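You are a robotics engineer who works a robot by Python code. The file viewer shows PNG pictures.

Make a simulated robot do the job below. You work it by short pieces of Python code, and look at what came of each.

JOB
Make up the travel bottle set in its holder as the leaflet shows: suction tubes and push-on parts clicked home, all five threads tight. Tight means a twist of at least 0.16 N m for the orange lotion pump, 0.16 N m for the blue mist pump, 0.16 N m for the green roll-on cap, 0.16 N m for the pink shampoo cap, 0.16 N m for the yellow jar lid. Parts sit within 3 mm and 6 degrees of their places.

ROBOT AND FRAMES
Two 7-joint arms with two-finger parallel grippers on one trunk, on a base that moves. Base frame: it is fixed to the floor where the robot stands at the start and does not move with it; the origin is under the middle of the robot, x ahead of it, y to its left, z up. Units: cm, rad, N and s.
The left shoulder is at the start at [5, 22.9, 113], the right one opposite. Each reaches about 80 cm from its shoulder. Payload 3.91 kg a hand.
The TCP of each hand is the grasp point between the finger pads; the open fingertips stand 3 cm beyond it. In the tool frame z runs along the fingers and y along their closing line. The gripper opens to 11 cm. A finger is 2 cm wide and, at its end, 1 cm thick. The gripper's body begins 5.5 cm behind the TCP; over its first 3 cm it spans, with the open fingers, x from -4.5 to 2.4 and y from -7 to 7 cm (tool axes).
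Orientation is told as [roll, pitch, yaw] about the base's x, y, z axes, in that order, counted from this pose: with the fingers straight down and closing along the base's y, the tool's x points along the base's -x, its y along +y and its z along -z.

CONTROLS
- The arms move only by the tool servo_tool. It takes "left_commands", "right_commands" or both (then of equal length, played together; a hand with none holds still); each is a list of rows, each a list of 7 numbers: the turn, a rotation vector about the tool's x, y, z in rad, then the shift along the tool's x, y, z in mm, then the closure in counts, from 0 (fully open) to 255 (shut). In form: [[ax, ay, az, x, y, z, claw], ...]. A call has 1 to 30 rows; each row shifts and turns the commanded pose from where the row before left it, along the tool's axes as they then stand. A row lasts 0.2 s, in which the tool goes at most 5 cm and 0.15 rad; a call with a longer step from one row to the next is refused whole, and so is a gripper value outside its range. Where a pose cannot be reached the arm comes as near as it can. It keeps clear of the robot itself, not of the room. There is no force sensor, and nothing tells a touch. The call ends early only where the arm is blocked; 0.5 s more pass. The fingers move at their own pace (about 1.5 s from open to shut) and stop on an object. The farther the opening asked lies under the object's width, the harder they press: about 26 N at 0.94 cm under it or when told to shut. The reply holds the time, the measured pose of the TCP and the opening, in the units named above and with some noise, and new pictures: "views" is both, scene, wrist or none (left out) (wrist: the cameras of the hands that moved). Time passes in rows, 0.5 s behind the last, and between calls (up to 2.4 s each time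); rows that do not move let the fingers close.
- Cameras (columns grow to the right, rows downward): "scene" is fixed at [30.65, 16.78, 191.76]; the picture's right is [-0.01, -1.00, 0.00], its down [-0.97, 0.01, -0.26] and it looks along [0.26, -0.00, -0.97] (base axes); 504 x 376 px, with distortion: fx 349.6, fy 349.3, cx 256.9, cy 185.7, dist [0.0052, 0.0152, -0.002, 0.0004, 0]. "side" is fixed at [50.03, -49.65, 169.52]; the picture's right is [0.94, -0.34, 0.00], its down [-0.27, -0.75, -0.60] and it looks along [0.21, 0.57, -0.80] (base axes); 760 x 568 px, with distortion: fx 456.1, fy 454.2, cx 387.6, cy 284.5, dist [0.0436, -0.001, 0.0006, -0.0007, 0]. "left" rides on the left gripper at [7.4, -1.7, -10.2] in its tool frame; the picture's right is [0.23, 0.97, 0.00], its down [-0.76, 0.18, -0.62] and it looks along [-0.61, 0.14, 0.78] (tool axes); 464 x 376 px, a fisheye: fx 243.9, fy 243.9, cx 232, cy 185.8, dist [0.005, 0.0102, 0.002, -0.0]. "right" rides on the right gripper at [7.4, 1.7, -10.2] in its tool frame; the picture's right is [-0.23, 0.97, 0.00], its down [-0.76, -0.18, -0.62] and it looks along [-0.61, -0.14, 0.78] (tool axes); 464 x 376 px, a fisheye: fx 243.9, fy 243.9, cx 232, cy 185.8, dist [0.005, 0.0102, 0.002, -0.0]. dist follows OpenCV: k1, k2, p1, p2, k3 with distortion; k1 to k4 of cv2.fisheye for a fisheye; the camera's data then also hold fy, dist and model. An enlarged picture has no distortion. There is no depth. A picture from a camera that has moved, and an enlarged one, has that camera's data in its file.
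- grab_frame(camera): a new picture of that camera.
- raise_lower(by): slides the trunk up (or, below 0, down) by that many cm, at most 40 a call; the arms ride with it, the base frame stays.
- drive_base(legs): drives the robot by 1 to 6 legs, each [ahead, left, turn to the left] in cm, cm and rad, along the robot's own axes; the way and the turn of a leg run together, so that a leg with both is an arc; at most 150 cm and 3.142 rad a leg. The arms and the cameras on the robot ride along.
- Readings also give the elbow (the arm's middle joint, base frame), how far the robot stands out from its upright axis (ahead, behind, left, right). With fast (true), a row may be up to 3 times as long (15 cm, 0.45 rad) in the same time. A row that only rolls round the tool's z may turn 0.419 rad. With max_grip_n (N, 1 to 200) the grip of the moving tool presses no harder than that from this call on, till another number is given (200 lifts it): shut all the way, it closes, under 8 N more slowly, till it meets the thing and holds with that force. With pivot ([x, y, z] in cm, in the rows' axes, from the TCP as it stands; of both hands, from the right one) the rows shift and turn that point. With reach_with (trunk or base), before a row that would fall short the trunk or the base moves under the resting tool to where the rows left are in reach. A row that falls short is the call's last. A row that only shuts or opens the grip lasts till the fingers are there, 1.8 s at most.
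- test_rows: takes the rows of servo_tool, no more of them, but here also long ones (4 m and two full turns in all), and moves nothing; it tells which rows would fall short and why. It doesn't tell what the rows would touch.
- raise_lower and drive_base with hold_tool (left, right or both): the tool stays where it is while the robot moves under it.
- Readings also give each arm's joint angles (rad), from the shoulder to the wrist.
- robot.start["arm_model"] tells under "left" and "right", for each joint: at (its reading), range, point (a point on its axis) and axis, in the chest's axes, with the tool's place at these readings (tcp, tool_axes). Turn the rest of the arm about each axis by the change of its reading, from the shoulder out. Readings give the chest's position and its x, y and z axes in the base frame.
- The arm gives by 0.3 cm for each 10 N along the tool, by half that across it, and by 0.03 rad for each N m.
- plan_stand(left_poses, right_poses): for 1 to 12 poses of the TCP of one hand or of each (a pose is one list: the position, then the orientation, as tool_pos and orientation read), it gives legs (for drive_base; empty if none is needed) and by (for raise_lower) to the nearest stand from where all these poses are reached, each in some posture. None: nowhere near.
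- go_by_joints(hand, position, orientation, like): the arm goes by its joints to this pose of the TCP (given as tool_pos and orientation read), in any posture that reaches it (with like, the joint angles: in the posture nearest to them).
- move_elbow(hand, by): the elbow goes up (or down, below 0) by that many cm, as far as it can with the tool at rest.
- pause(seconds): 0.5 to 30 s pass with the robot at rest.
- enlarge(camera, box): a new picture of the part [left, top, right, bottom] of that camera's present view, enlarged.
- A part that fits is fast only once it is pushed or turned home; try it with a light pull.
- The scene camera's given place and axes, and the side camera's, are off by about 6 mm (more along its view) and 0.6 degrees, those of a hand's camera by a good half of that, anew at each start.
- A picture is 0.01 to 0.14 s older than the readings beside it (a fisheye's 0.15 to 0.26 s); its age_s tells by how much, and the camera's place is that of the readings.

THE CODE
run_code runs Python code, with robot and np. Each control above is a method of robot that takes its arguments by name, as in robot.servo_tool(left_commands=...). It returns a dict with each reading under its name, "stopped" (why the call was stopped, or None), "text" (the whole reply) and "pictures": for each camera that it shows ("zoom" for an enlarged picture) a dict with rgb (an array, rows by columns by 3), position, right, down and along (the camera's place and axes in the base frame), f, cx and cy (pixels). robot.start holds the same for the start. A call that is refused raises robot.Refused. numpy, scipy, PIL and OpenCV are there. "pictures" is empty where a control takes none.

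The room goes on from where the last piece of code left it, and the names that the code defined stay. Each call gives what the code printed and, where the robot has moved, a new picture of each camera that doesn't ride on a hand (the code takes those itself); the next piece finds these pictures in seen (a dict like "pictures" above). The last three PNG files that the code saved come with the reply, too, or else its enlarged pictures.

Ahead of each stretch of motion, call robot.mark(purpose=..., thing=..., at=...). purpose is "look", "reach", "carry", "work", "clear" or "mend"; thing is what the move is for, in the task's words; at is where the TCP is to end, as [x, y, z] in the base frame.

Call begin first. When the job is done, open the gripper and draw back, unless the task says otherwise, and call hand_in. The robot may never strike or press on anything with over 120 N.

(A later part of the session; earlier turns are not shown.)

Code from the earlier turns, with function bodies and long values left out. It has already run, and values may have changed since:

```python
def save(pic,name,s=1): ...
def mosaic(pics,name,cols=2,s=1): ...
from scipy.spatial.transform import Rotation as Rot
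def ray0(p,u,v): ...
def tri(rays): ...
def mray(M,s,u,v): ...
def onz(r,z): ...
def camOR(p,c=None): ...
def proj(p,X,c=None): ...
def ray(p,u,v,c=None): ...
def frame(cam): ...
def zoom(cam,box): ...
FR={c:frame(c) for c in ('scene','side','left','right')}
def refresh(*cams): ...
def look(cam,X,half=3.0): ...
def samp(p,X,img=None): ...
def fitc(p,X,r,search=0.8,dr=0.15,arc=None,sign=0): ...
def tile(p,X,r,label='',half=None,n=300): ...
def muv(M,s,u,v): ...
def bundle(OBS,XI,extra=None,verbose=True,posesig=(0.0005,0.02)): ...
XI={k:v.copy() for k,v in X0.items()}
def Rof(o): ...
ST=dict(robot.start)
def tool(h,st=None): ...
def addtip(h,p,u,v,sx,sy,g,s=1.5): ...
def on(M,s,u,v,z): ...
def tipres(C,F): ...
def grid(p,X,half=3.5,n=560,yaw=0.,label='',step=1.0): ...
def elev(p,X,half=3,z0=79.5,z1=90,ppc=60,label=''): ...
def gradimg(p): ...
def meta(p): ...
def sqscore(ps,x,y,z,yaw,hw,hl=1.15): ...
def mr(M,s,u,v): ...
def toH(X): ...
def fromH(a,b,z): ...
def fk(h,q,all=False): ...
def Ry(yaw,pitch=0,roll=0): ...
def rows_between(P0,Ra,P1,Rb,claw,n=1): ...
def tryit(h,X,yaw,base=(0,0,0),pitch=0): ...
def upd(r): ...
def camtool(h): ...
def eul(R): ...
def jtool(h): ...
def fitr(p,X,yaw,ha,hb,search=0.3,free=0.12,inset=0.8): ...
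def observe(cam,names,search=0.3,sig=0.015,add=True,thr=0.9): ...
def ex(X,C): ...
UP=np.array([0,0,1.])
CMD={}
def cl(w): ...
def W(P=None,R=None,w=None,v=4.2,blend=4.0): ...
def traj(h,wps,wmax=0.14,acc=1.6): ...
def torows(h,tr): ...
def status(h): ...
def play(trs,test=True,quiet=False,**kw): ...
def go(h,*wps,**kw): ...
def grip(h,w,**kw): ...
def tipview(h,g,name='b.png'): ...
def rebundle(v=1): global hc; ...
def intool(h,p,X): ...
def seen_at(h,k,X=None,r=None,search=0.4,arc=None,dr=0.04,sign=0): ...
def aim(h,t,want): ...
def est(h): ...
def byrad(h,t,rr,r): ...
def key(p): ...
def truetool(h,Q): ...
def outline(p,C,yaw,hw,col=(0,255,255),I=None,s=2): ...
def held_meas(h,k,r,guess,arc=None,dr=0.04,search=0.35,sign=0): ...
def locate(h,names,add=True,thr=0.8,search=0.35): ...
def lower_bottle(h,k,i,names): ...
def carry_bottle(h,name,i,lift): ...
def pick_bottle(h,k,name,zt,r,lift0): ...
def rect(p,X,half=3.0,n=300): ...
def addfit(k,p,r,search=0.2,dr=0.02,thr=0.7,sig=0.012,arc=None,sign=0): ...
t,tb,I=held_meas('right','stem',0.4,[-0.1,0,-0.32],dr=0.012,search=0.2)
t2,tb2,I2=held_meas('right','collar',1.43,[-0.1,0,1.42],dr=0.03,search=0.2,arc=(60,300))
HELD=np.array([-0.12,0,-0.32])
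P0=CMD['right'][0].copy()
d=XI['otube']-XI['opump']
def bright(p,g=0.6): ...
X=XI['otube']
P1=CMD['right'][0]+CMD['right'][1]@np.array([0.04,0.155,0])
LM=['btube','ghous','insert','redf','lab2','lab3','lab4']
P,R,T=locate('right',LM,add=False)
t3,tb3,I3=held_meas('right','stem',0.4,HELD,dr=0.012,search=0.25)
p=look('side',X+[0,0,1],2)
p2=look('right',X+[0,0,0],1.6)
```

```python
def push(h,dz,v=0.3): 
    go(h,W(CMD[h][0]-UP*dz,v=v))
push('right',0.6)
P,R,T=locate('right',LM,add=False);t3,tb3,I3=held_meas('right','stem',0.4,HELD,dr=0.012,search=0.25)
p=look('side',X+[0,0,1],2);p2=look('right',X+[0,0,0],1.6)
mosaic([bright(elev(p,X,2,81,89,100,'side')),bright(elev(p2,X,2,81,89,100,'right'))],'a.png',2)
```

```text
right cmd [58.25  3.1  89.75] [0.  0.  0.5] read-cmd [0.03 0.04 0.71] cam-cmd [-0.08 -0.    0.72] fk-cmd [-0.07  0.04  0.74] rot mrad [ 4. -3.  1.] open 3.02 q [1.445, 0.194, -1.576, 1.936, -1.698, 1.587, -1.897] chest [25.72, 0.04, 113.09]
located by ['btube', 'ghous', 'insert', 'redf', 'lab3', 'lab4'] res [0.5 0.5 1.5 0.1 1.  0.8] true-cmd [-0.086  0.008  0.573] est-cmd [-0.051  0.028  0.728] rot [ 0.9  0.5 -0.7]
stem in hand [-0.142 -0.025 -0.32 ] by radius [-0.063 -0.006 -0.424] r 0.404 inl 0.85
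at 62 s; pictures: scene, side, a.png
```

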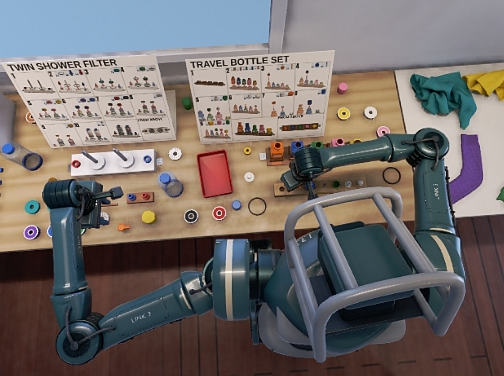

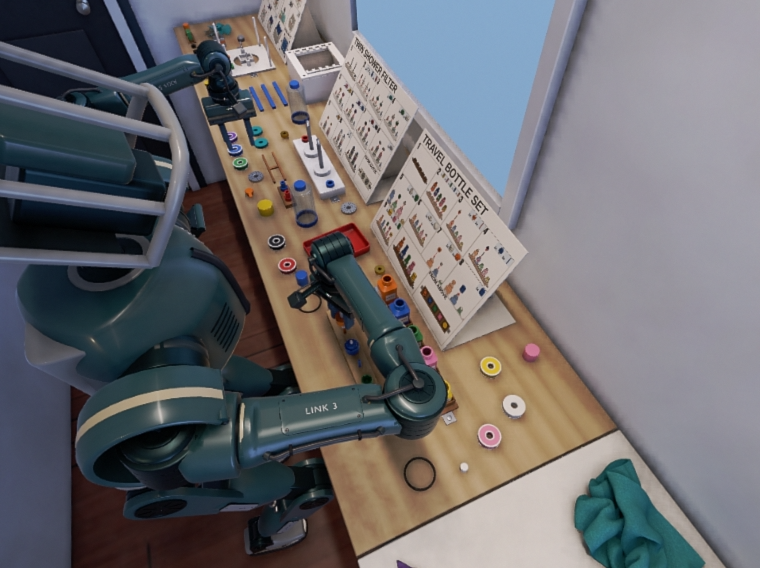

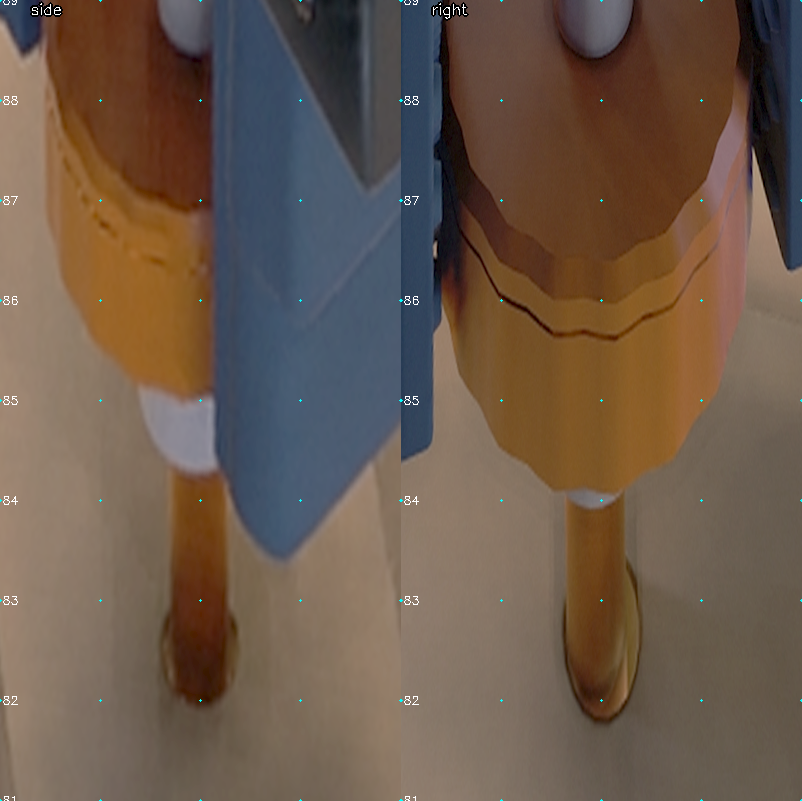

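```python
robot.mark(purpose='carry',thing='orange lotion pump with its tube',at=[XI['obot_in'][0],XI['obot_in'][1],92])
go('right',W(CMD['right'][0]+UP*5.0,v=1.5))
P,R=est('right')
p=look('side',X+[0,0,2],4);p2=look('right',X+[0,0,1],3.5)
mosaic([bright(elev(p,X,2,80,92,70,'side')),bright(elev(p2,X,2,80,92,70,'right'))],'a.png',2)
```

```text
right cmd [58.25  3.1  94.75] [0.  0.  0.5] read-cmd [-0.01  0.    0.25] cam-cmd [-0.09  0.08  0.13] fk-cmd [-0.14 -0.02  0.17] rot mrad [ 0.  1. -1.] open 3.02 q [1.506, 0.19, -1.484, 1.946, -1.602, 1.662, -1.885] chest [25.79, 0.01, 113.03]
at 64 s; pictures: scene, side, a.png
```

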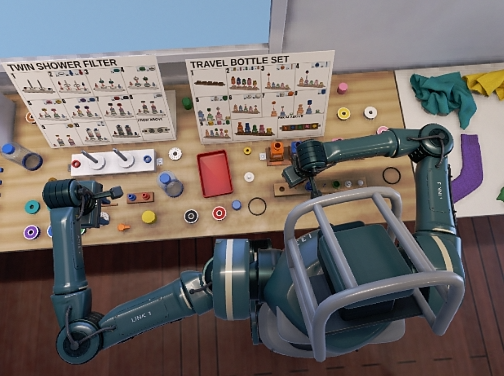

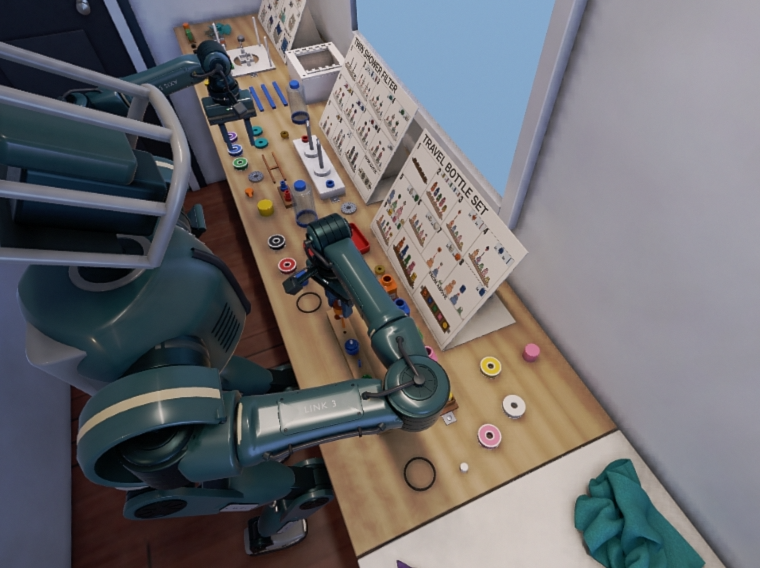

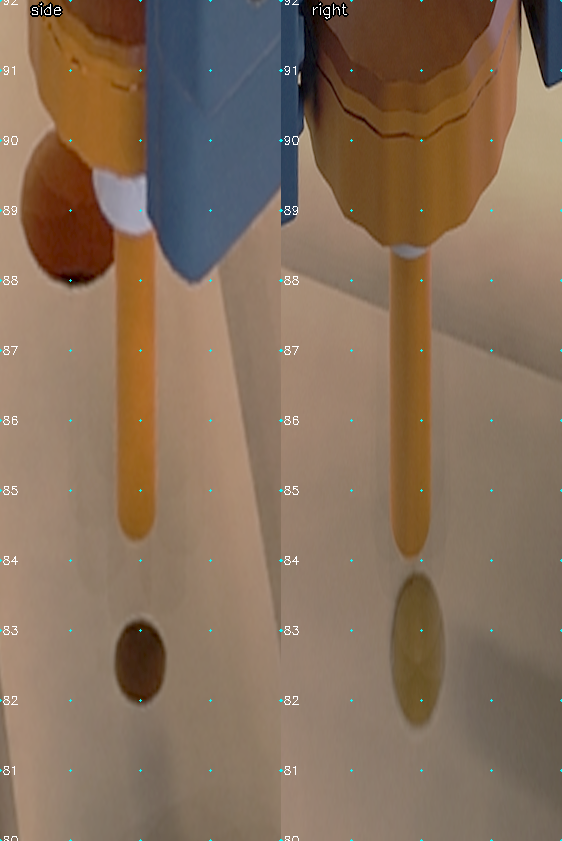

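```python
M=XI['obot_in'];Rn=Ry(0.95);HELD=np.array([-0.12,-0.02,-0.32])
c=np.array([M[0],M[1],0])-Rn@(HELD*[1,1,0])+[0.08,0,0]
P0=CMD['right'][0].copy()
go('right',W([P0[0],P0[1],102.3],blend=3),W(c+UP*102.6,Rn,blend=1.6),W(c+UP*99.5,v=1.5,blend=0),W(c+UP*95.1,v=1.6))
P,R,T=locate('right',['lab0','lab1','lab2','redf','blackf'],add=True);t3,tb3,I3=held_meas('right','stem',0.4,HELD,dr=0.012,search=0.25)
print('mouth in tool',R.T@(M-P))
p=look('side',M+[0,0,1],3);p2=look('right',M+[0,0,0],2.5)
mosaic([bright(elev(p,M,2.2,85,94,80,'side')),bright(elev(p2,M,2.2,85,94,80,'right'))],'a.png',2);save(FR['right'],'b.png',2)
```

```text
right cmd [70.35  8.94 95.1 ] [0.   0.   0.95] read-cmd [ 0.06 -0.06  0.05] cam-cmd [-0.14  0.09  0.12] fk-cmd [ 0.05 -0.07  0.09] rot mrad [-0.  1.  1.] open 3.02 q [1.559, -0.031, -1.518, 1.314, -1.595, 1.62, -2.744] chest [25.83, -0.05, 113.04]
located by ['lab0', 'redf'] res [0.4 0.6] true-cmd [-0.023  0.09   0.078] est-cmd [ 0.005 -0.029  0.085] rot [-2.7  0.8  1.9]
stem in hand [-0.143 -0.019 -0.32 ] by radius [-0.07  -0.002 -0.416] r 0.404 inl 0.76
mouth in tool [-0.029 -0.021  5.913]
at 66 s; pictures: scene, side, a.png, b.png
```

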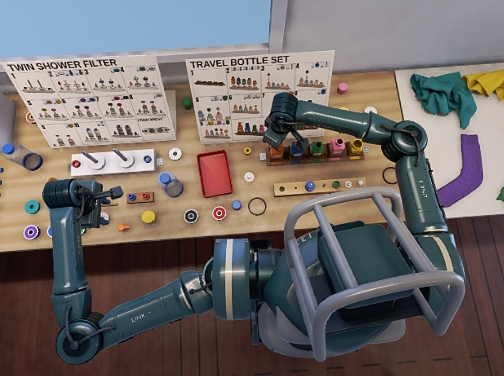

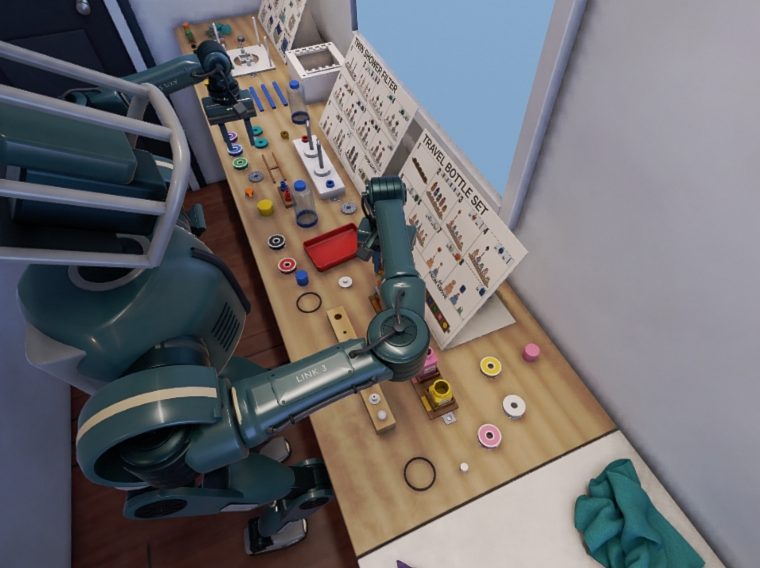

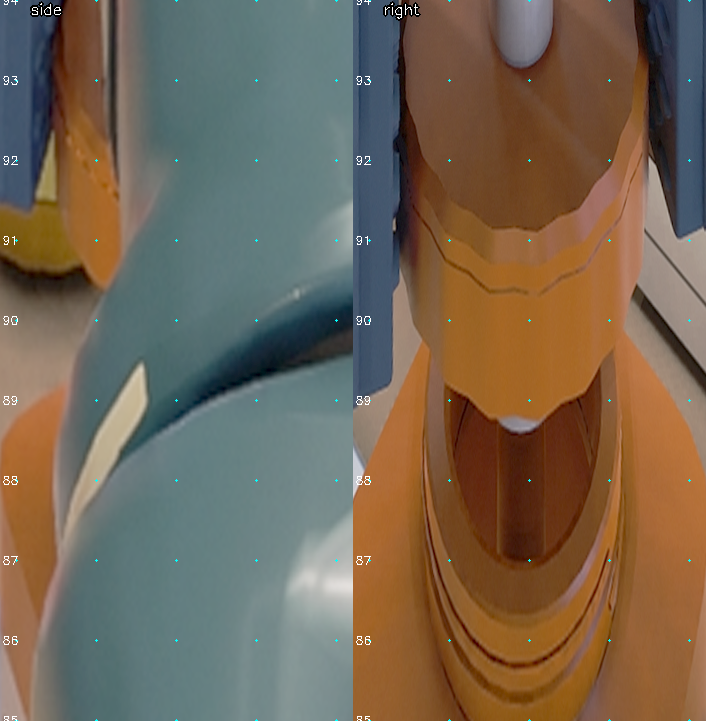

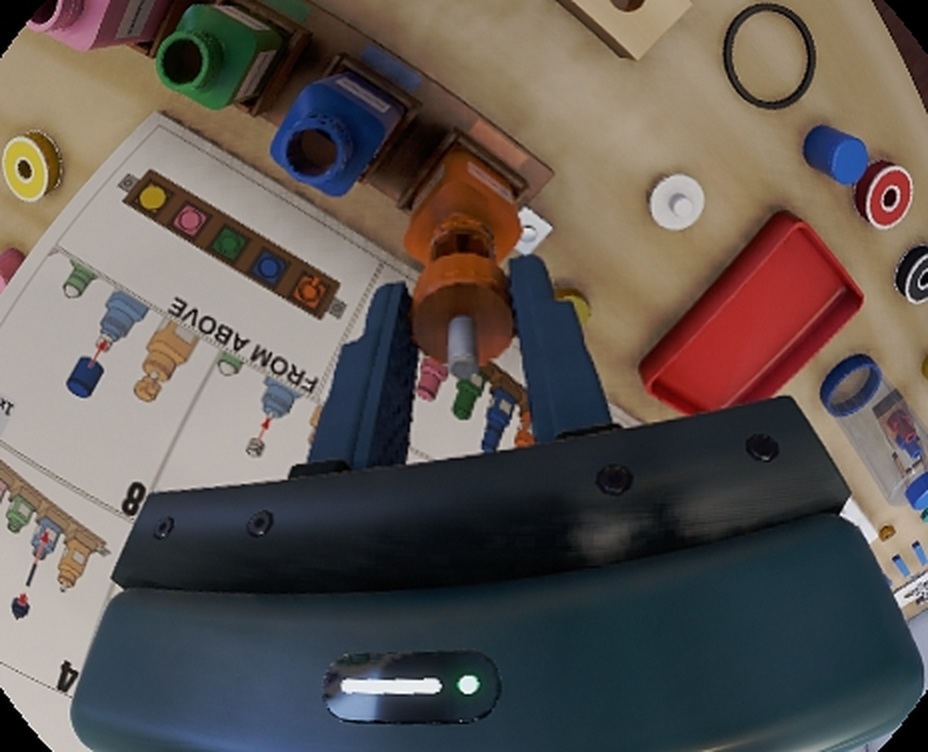

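```python
yw=np.degrees(0.95)+180
Y,t,I=seen_at('right','obot_in',arc=(yw-75,yw+75),dr=0.012,search=0.25)
d=np.array([(t[0]-0.029)/2+0.125,0,0]);print(d)
P1=CMD['right'][0]+CMD['right'][1]@d
go('right',W(P1-UP*2.2,v=1.0,blend=0.2),W(P1-UP*3.5,v=0.45))
p2=look('right',M+[0,0,0],2.5)
mosaic([I,bright(elev(p2,M,2.2,84,93,80,'right'))],'a.png',2)
```

```text
obot_in world [70.304  9.045 89.265] tool [-0.078 -0.062  5.955] r 0.942 inl 0.88
[0.072 0.    0.   ]
right cmd [70.31  8.89 91.6 ] [0.   0.   0.95] read-cmd [-0.03 -0.09  0.3 ] cam-cmd [ 0.04 -0.11  0.17] fk-cmd [ 0.08 -0.18  0.33] rot mrad [ 1. -1.  1.] open 3.02 q [1.508, -0.024, -1.56, 1.319, -1.635, 1.566, -2.745] chest [25.78, -0.05, 113.06]
at 68 s; pictures: scene, side, a.png
```

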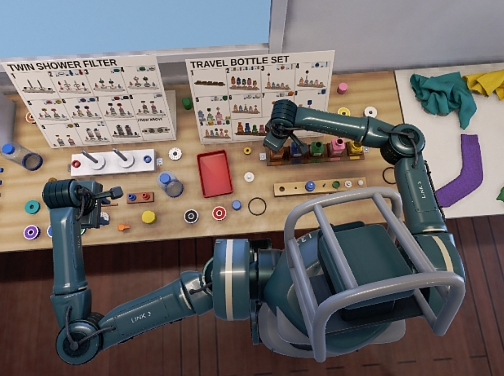

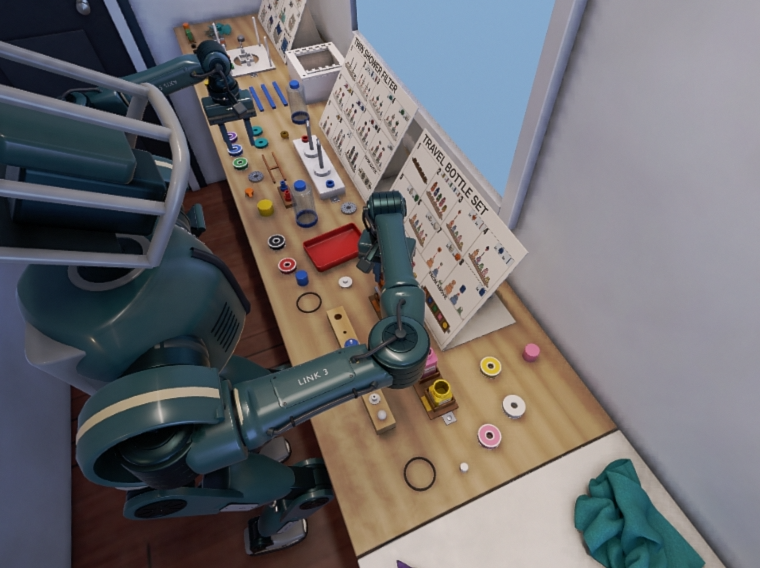

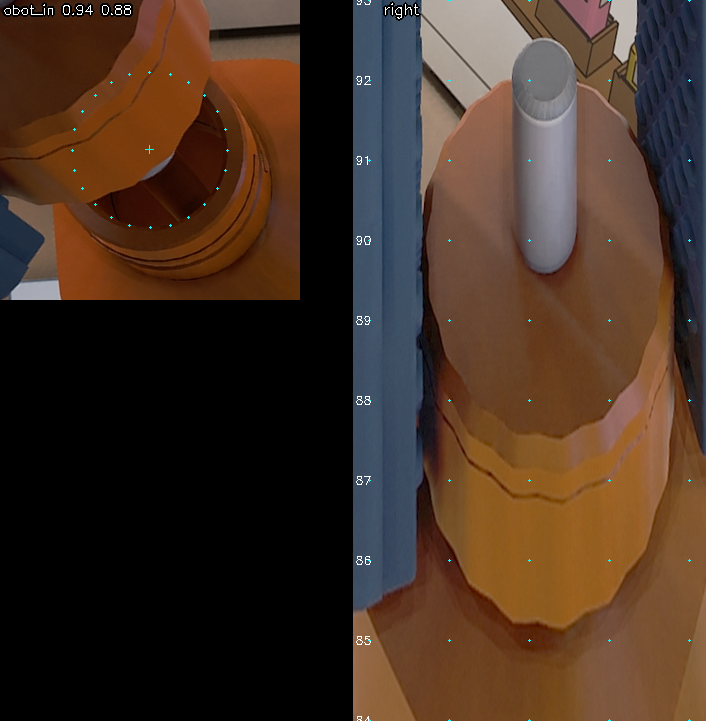

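```python
def yawof(R): return float(eul(R)[2])
def screw(h,ang,dz,off,step=0.3,w=None,**kw):
    "turn about the upright axis through tool point off; ang<0 is clockwise"
    P0,Ra,w0=CMD[h];off=np.array([off[0],off[1],0.]);C=P0+Ra@off;n=max(1,int(np.ceil(abs(ang)/step))+ (1 if abs(ang)>2*step else 0))
    s=np.ones(n)
    if n>3: s[0]=s[-1]=0.5
    s=np.cumsum(s)/s.sum();tr=[]
    for f in s:
        R=Rot.from_rotvec([0,0,ang*f]).as_matrix()@Ra;tr.append((C-R@off-UP*dz*f,R,w0 if w is None else w))
    return play({h:tr},**kw)
def topview(h,z,half=2.0,n=400,off=(0,0)):
    "the held part from above, in the tool's own axes"
    P,R=camtool(h);X=P+R@np.array([off[0],off[1],z]);p=look(h,X,half+0.4);g=np.linspace(-half,half,n);a,b=np.meshgrid(g,g,indexing='ij')
    return bright(samp(p,X+a[...,None]*R[:,0]-b[...,None]*R[:,1]))
def twist(h): return [round(float(Rot.from_matrix(R@CMD[h][1].T).as_rotvec()[2]*1000),1) for R in (tool(h)[1],camtool(h)[1],jtool(h)[1])]
P,R,T=locate('right',['lab0','lab1','redf','blackf','yfil'],add=False);print('mouth in tool',R.T@(M-P),twist('right'))
V=[topview('right',1.45)]
robot.mark(purpose='work',thing='orange lotion pump',at=list(CMD['right'][0]-UP*0.5))
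screw('right',-3.0,0.25,HELD);print(twist('right'))
V.append(topview('right',1.45))
P,R,T=locate('right',['lab0','lab1','lab2','lab3','lab4','ghous','insert','btube'],add=False);print('mouth in tool',R.T@(M-P))
mosaic(V,'a.png',2,1.5);save(FR['right'],'b.png',2)
```

```text
located by ['lab0', 'redf'] res [0.4 0.4] true-cmd [-0.016 -0.144  0.241] est-cmd [ 0.045 -0.138  0.28 ] rot [-0.7 -0.2  1.7]
mouth in tool [-0.273  0.117  2.576] [1.0, 2.3, -0.9]
right cmd [70.47  9.07 91.35] [ 0.    0.   -2.05] read-cmd [-0.12  0.    0.41] cam-cmd [-0.07 -0.06  0.28] fk-cmd [-0.07 -0.09  0.33] rot mrad [ 7. -2.  6.] open 3.02 q [1.464, -0.031, -1.51, 1.312, -1.689, 1.599, 0.246] chest [25.79, -0.06, 113.04]
[6.0, 5.8, 3.1]
located by [] res [] true-cmd [-0.075 -0.06   0.284] est-cmd [-0.082 -0.06   0.338] rot [ 8.7 -3.1  5.8]
mouth in tool [-0.02  -0.039  2.37 ]
at 70 s; pictures: scene, side, a.png, b.png
```

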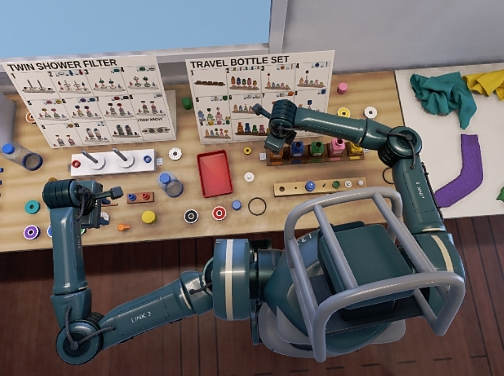

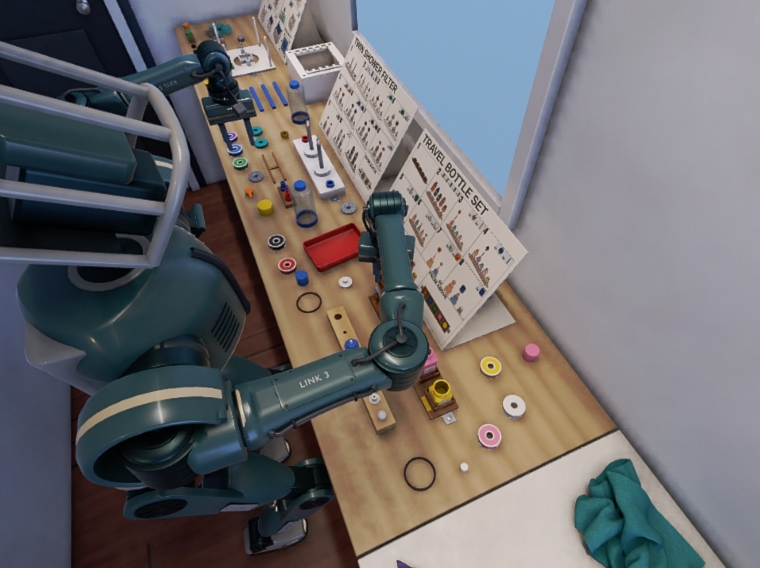

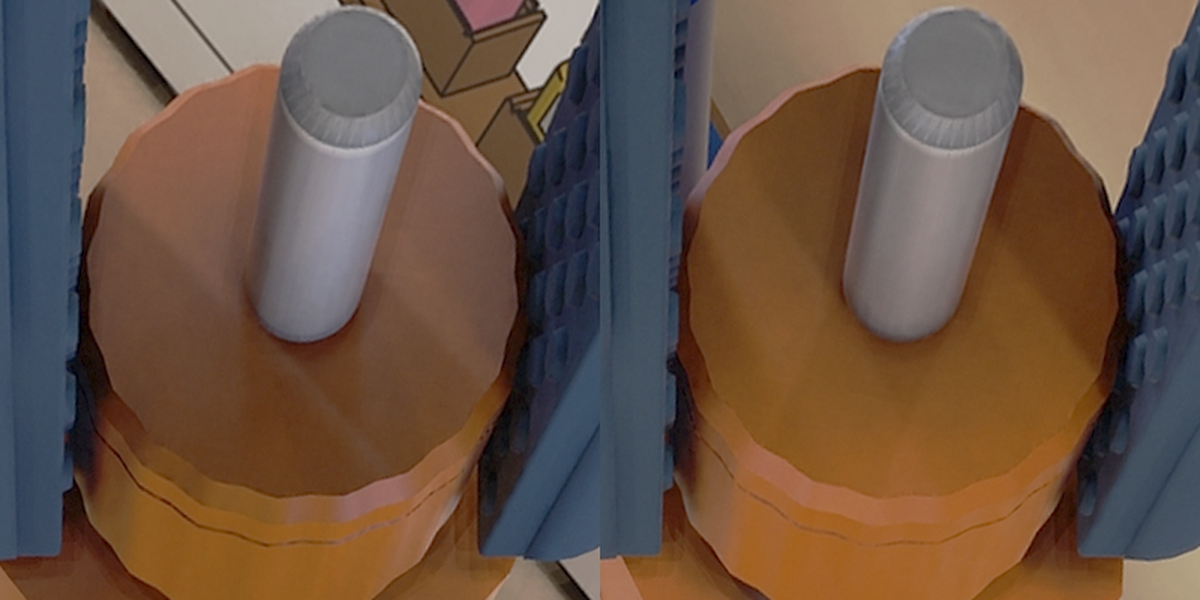

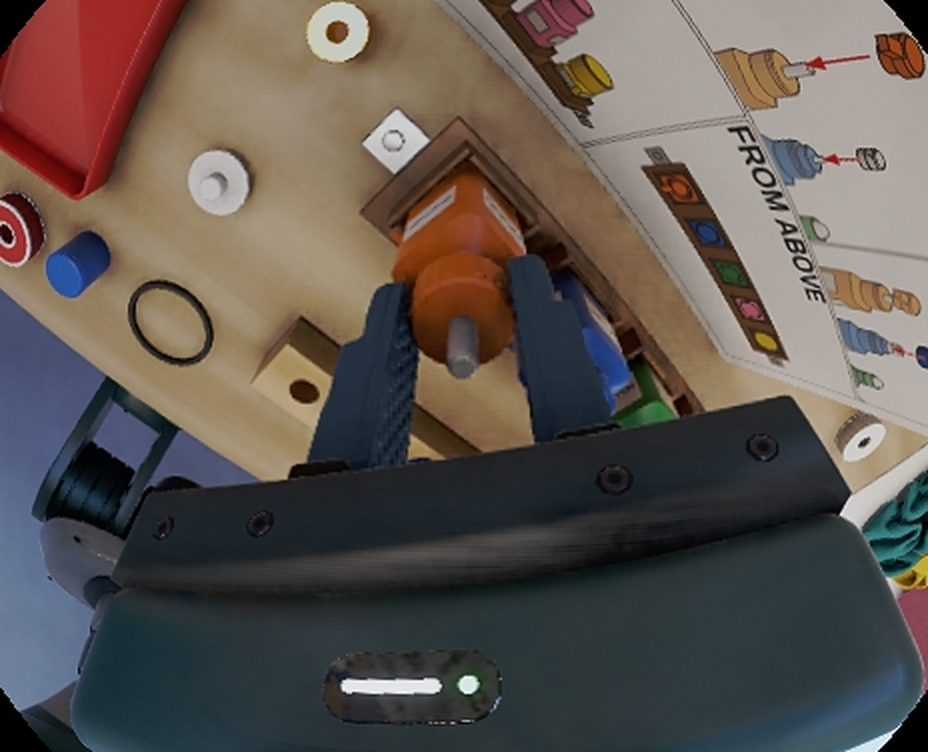

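```python
screw('right',-1.7,0.1,HELD);print(twist('right'))
V.append(topview('right',1.45));mosaic(V,'a.png',3,1.5);save(FR['right'],'b.png',2)
```

```text
right cmd [70.48  8.89 91.25] [0.    0.    2.533] read-cmd [-0.05  0.07  0.52] cam-cmd [-0.13  0.01  0.34] fk-cmd [-0.11 -0.    0.39] rot mrad [ 2. -5.  8.] open 3.02 q [1.405, -0.035, -1.433, 1.316, -1.772, 1.662, 1.934] chest [25.72, -0.04, 112.98]
[7.8, 7.9, 7.1]
at 72 s; pictures: scene, side, a.png, b.png
```

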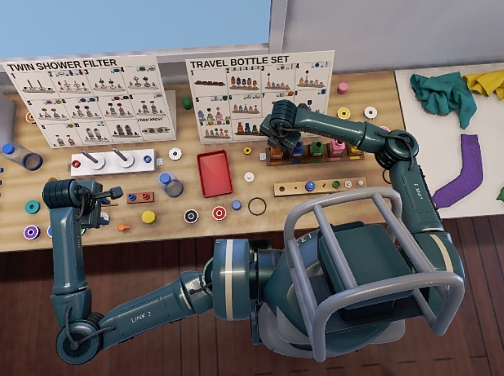

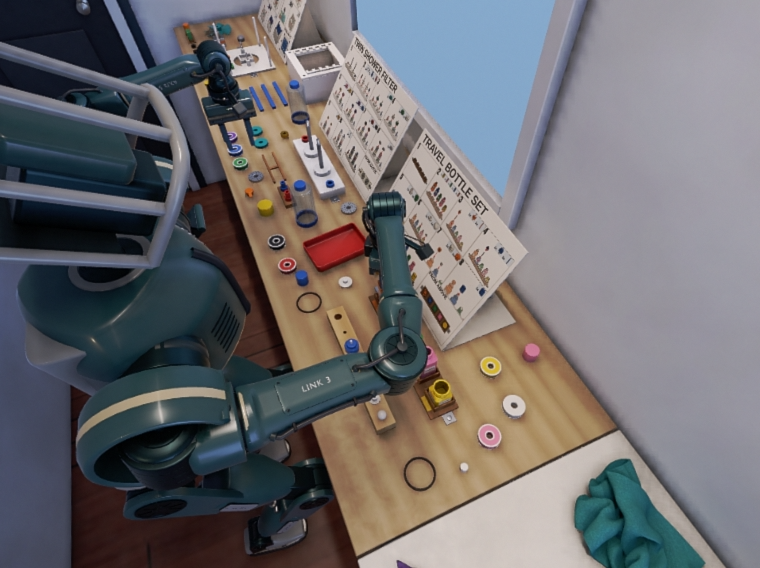

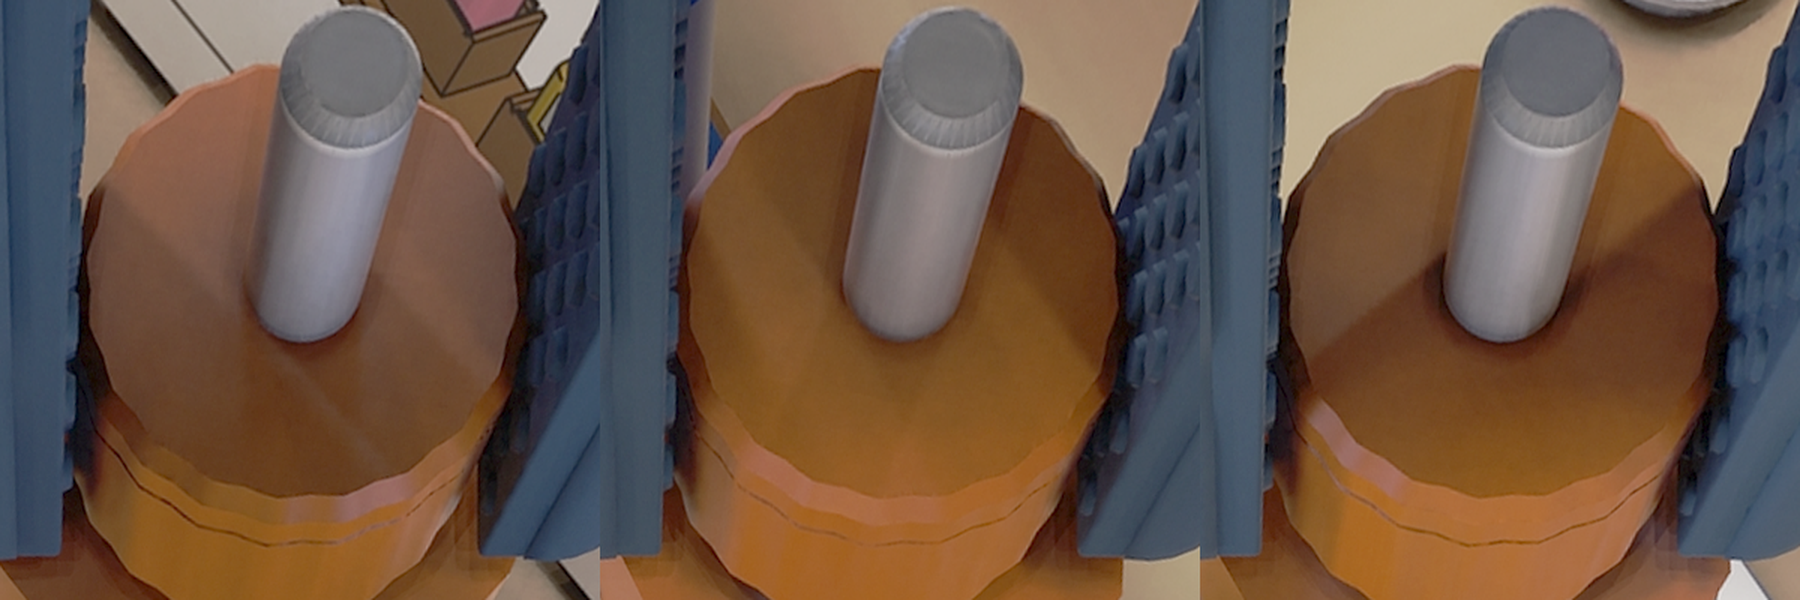

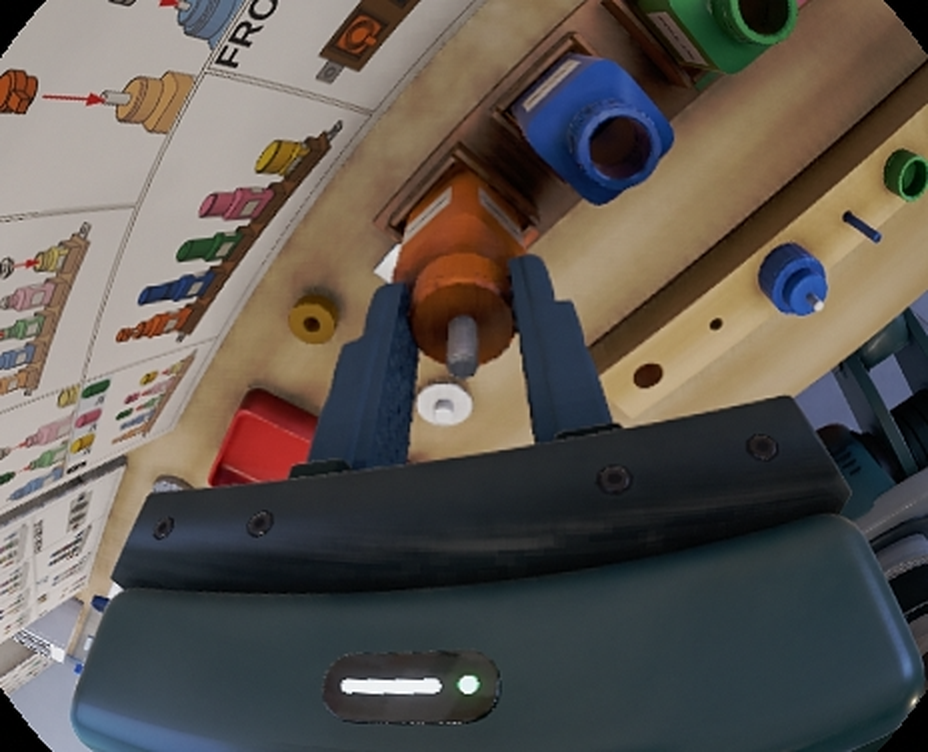

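```python
screw('right',-1.0,0.02,HELD);print(twist('right'))
V.append(topview('right',1.45));mosaic(V[1:],'a.png',3,1.5);save(FR['right'],'b.png',2)
```

```text
right cmd [70.37  8.85 91.23] [0.    0.    1.533] read-cmd [-0.08 -0.03  0.45] cam-cmd [0.08 0.07 0.38] fk-cmd [-0.02 -0.05  0.42] rot mrad [ 7. -5.  4.] open 3.02 q [1.367, -0.035, -1.384, 1.325, -1.822, 1.696, 2.932] chest [25.73, -0.04, 112.98]
[3.8, 3.9, 2.9]
at 74 s; pictures: scene, side, a.png, b.png
```

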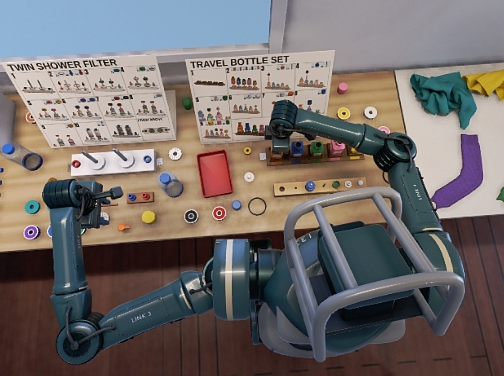

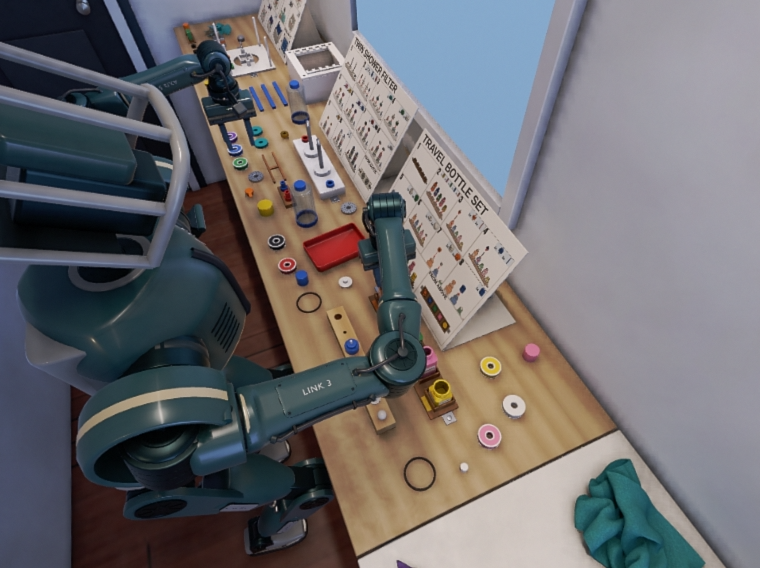

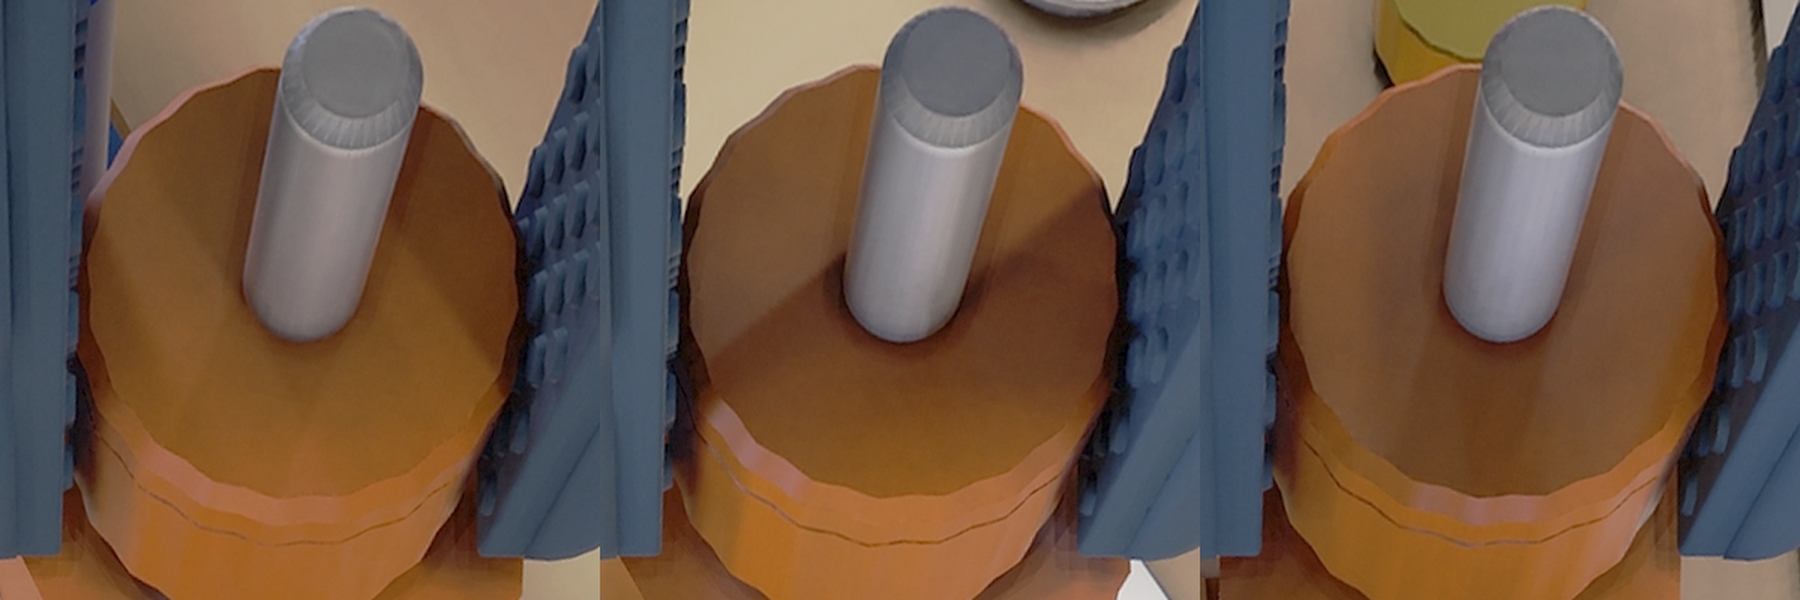

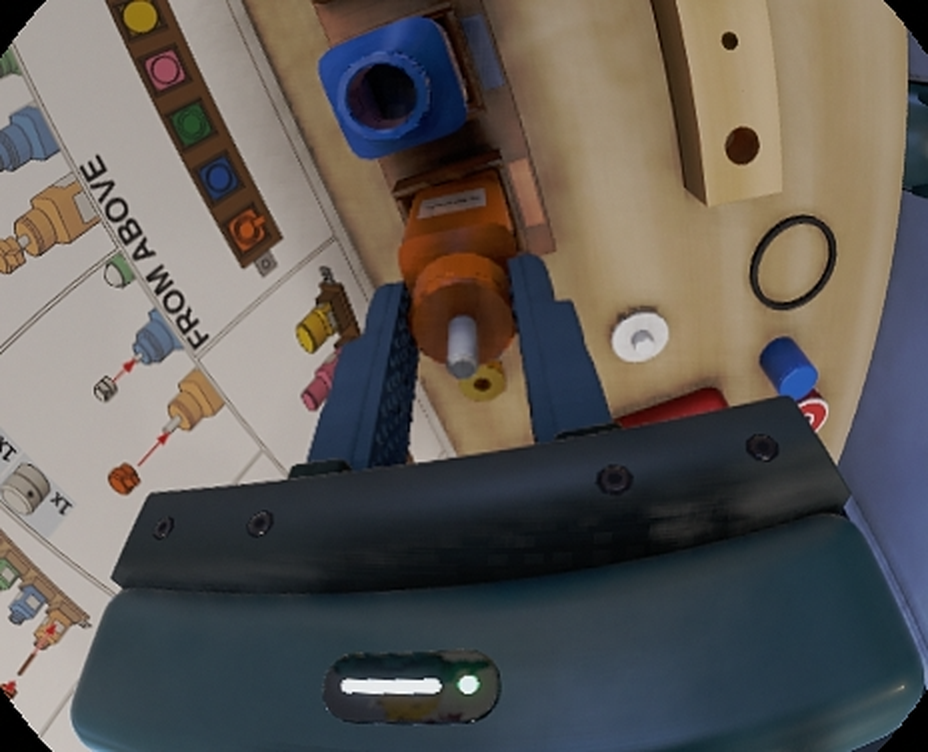

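```python
def spin_to(h,ang,P1,w,step=0.4,rise=0.0):
    "open hand: roll about the upright and drift to P1"
    P0,Ra,w0=CMD[h];n=int(np.ceil(abs(ang)/step))+1;s=np.ones(n);s[0]=s[-1]=0.5;s=np.cumsum(s)/s.sum()
    return [(P0+(np.array(P1)-P0)*min(1,2*f)+UP*rise*np.sin(np.pi*f),Rot.from_rotvec([0,0,ang*f]).as_matrix()@Ra,w) for f in s]
h='right'
play({h:[(CMD[h][0]+UP*0.25,CMD[h][1],CMD[h][2])]+[(CMD[h][0]+UP*0.25,CMD[h][1],4.1)]*3},quiet=True)
print(ST['right_opening'])
play({h:spin_to(h,5.0,[70.39,9.08,91.52],4.1)})
t3,tb3,I3=held_meas('right','stem',0.4,HELD,dr=0.012,search=0.3)
P,R,T=locate('right',['lab0','lab1','lab2','lab3','redf','blackf','yfil'],add=True);print('mouth in tool',R.T@(M-P),twist('right'))
V=[topview('right',1.45)];mosaic(V+[I3],'a.png',3,1.5)
```

```text
4.12
right cmd [70.39  9.08 91.52] [0.   0.   0.25] read-cmd [-0.02 -0.05  0.18] cam-cmd [-0.09 -0.09  0.09] fk-cmd [-0.05 -0.08  0.14] rot mrad [ 1. -4.  7.] open 4.12 q [1.508, -0.03, -1.562, 1.314, -1.635, 1.564, -2.051] chest [25.78, 0.04, 112.88]
stem in hand [-0.163 -0.004 -0.32 ] by radius [-0.273 -0.03  -0.176] r 0.394 inl 0.78
located by [] res [] true-cmd [-0.09  -0.089  0.093] est-cmd [-0.054 -0.077  0.14 ] rot [-1.2 -3.   7.8]
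mouth in tool [-0.06   0.026  2.348] [7.0, 7.8, 6.2]
at 78 s; pictures: scene, side, a.png
```

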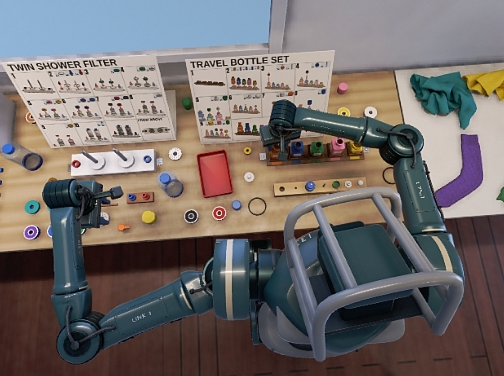

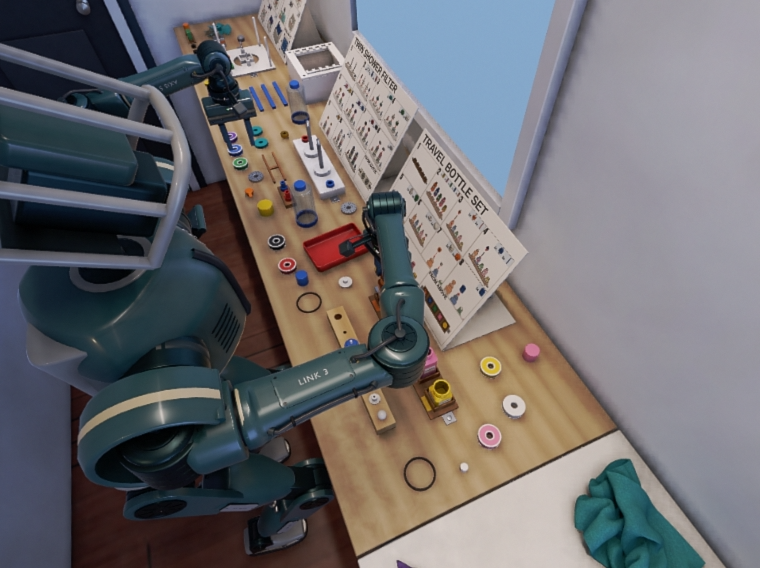

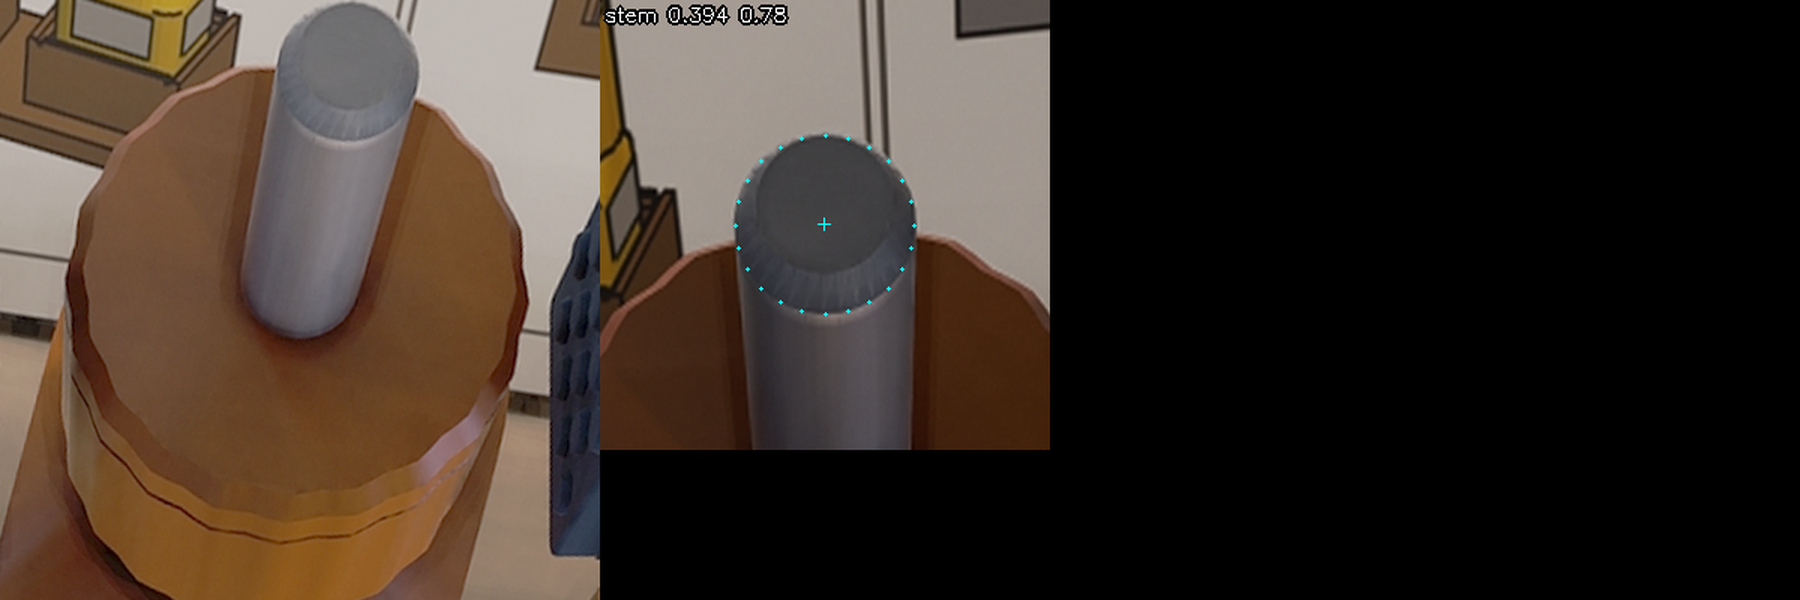

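```python
grip('right',2.0,quiet=True);OFF=np.array([-0.12,0.0])
V=[topview('right',1.45)];print(twist('right'))
screw('right',-1.6,0.2,OFF);print(twist('right'))
V.append(topview('right',1.45));mosaic(V,'a.png',3,1.5);save(FR['right'],'b.png',2)
```

```text
[5.0, 6.5, 6.2]
right cmd [70.48  9.23 91.32] [ 0.    0.   -1.35] read-cmd [ 0.04 -0.09  0.31] cam-cmd [-0.22 -0.07  0.18] fk-cmd [-0.14 -0.03  0.36] rot mrad [-1.  1. -6.] open 3.01 q [1.461, -0.04, -1.518, 1.3, -1.691, 1.599, -0.449] chest [25.74, 0.06, 113.42]
[-6.0, -3.2, -4.2]
at 80 s; pictures: scene, side, a.png, b.png
```

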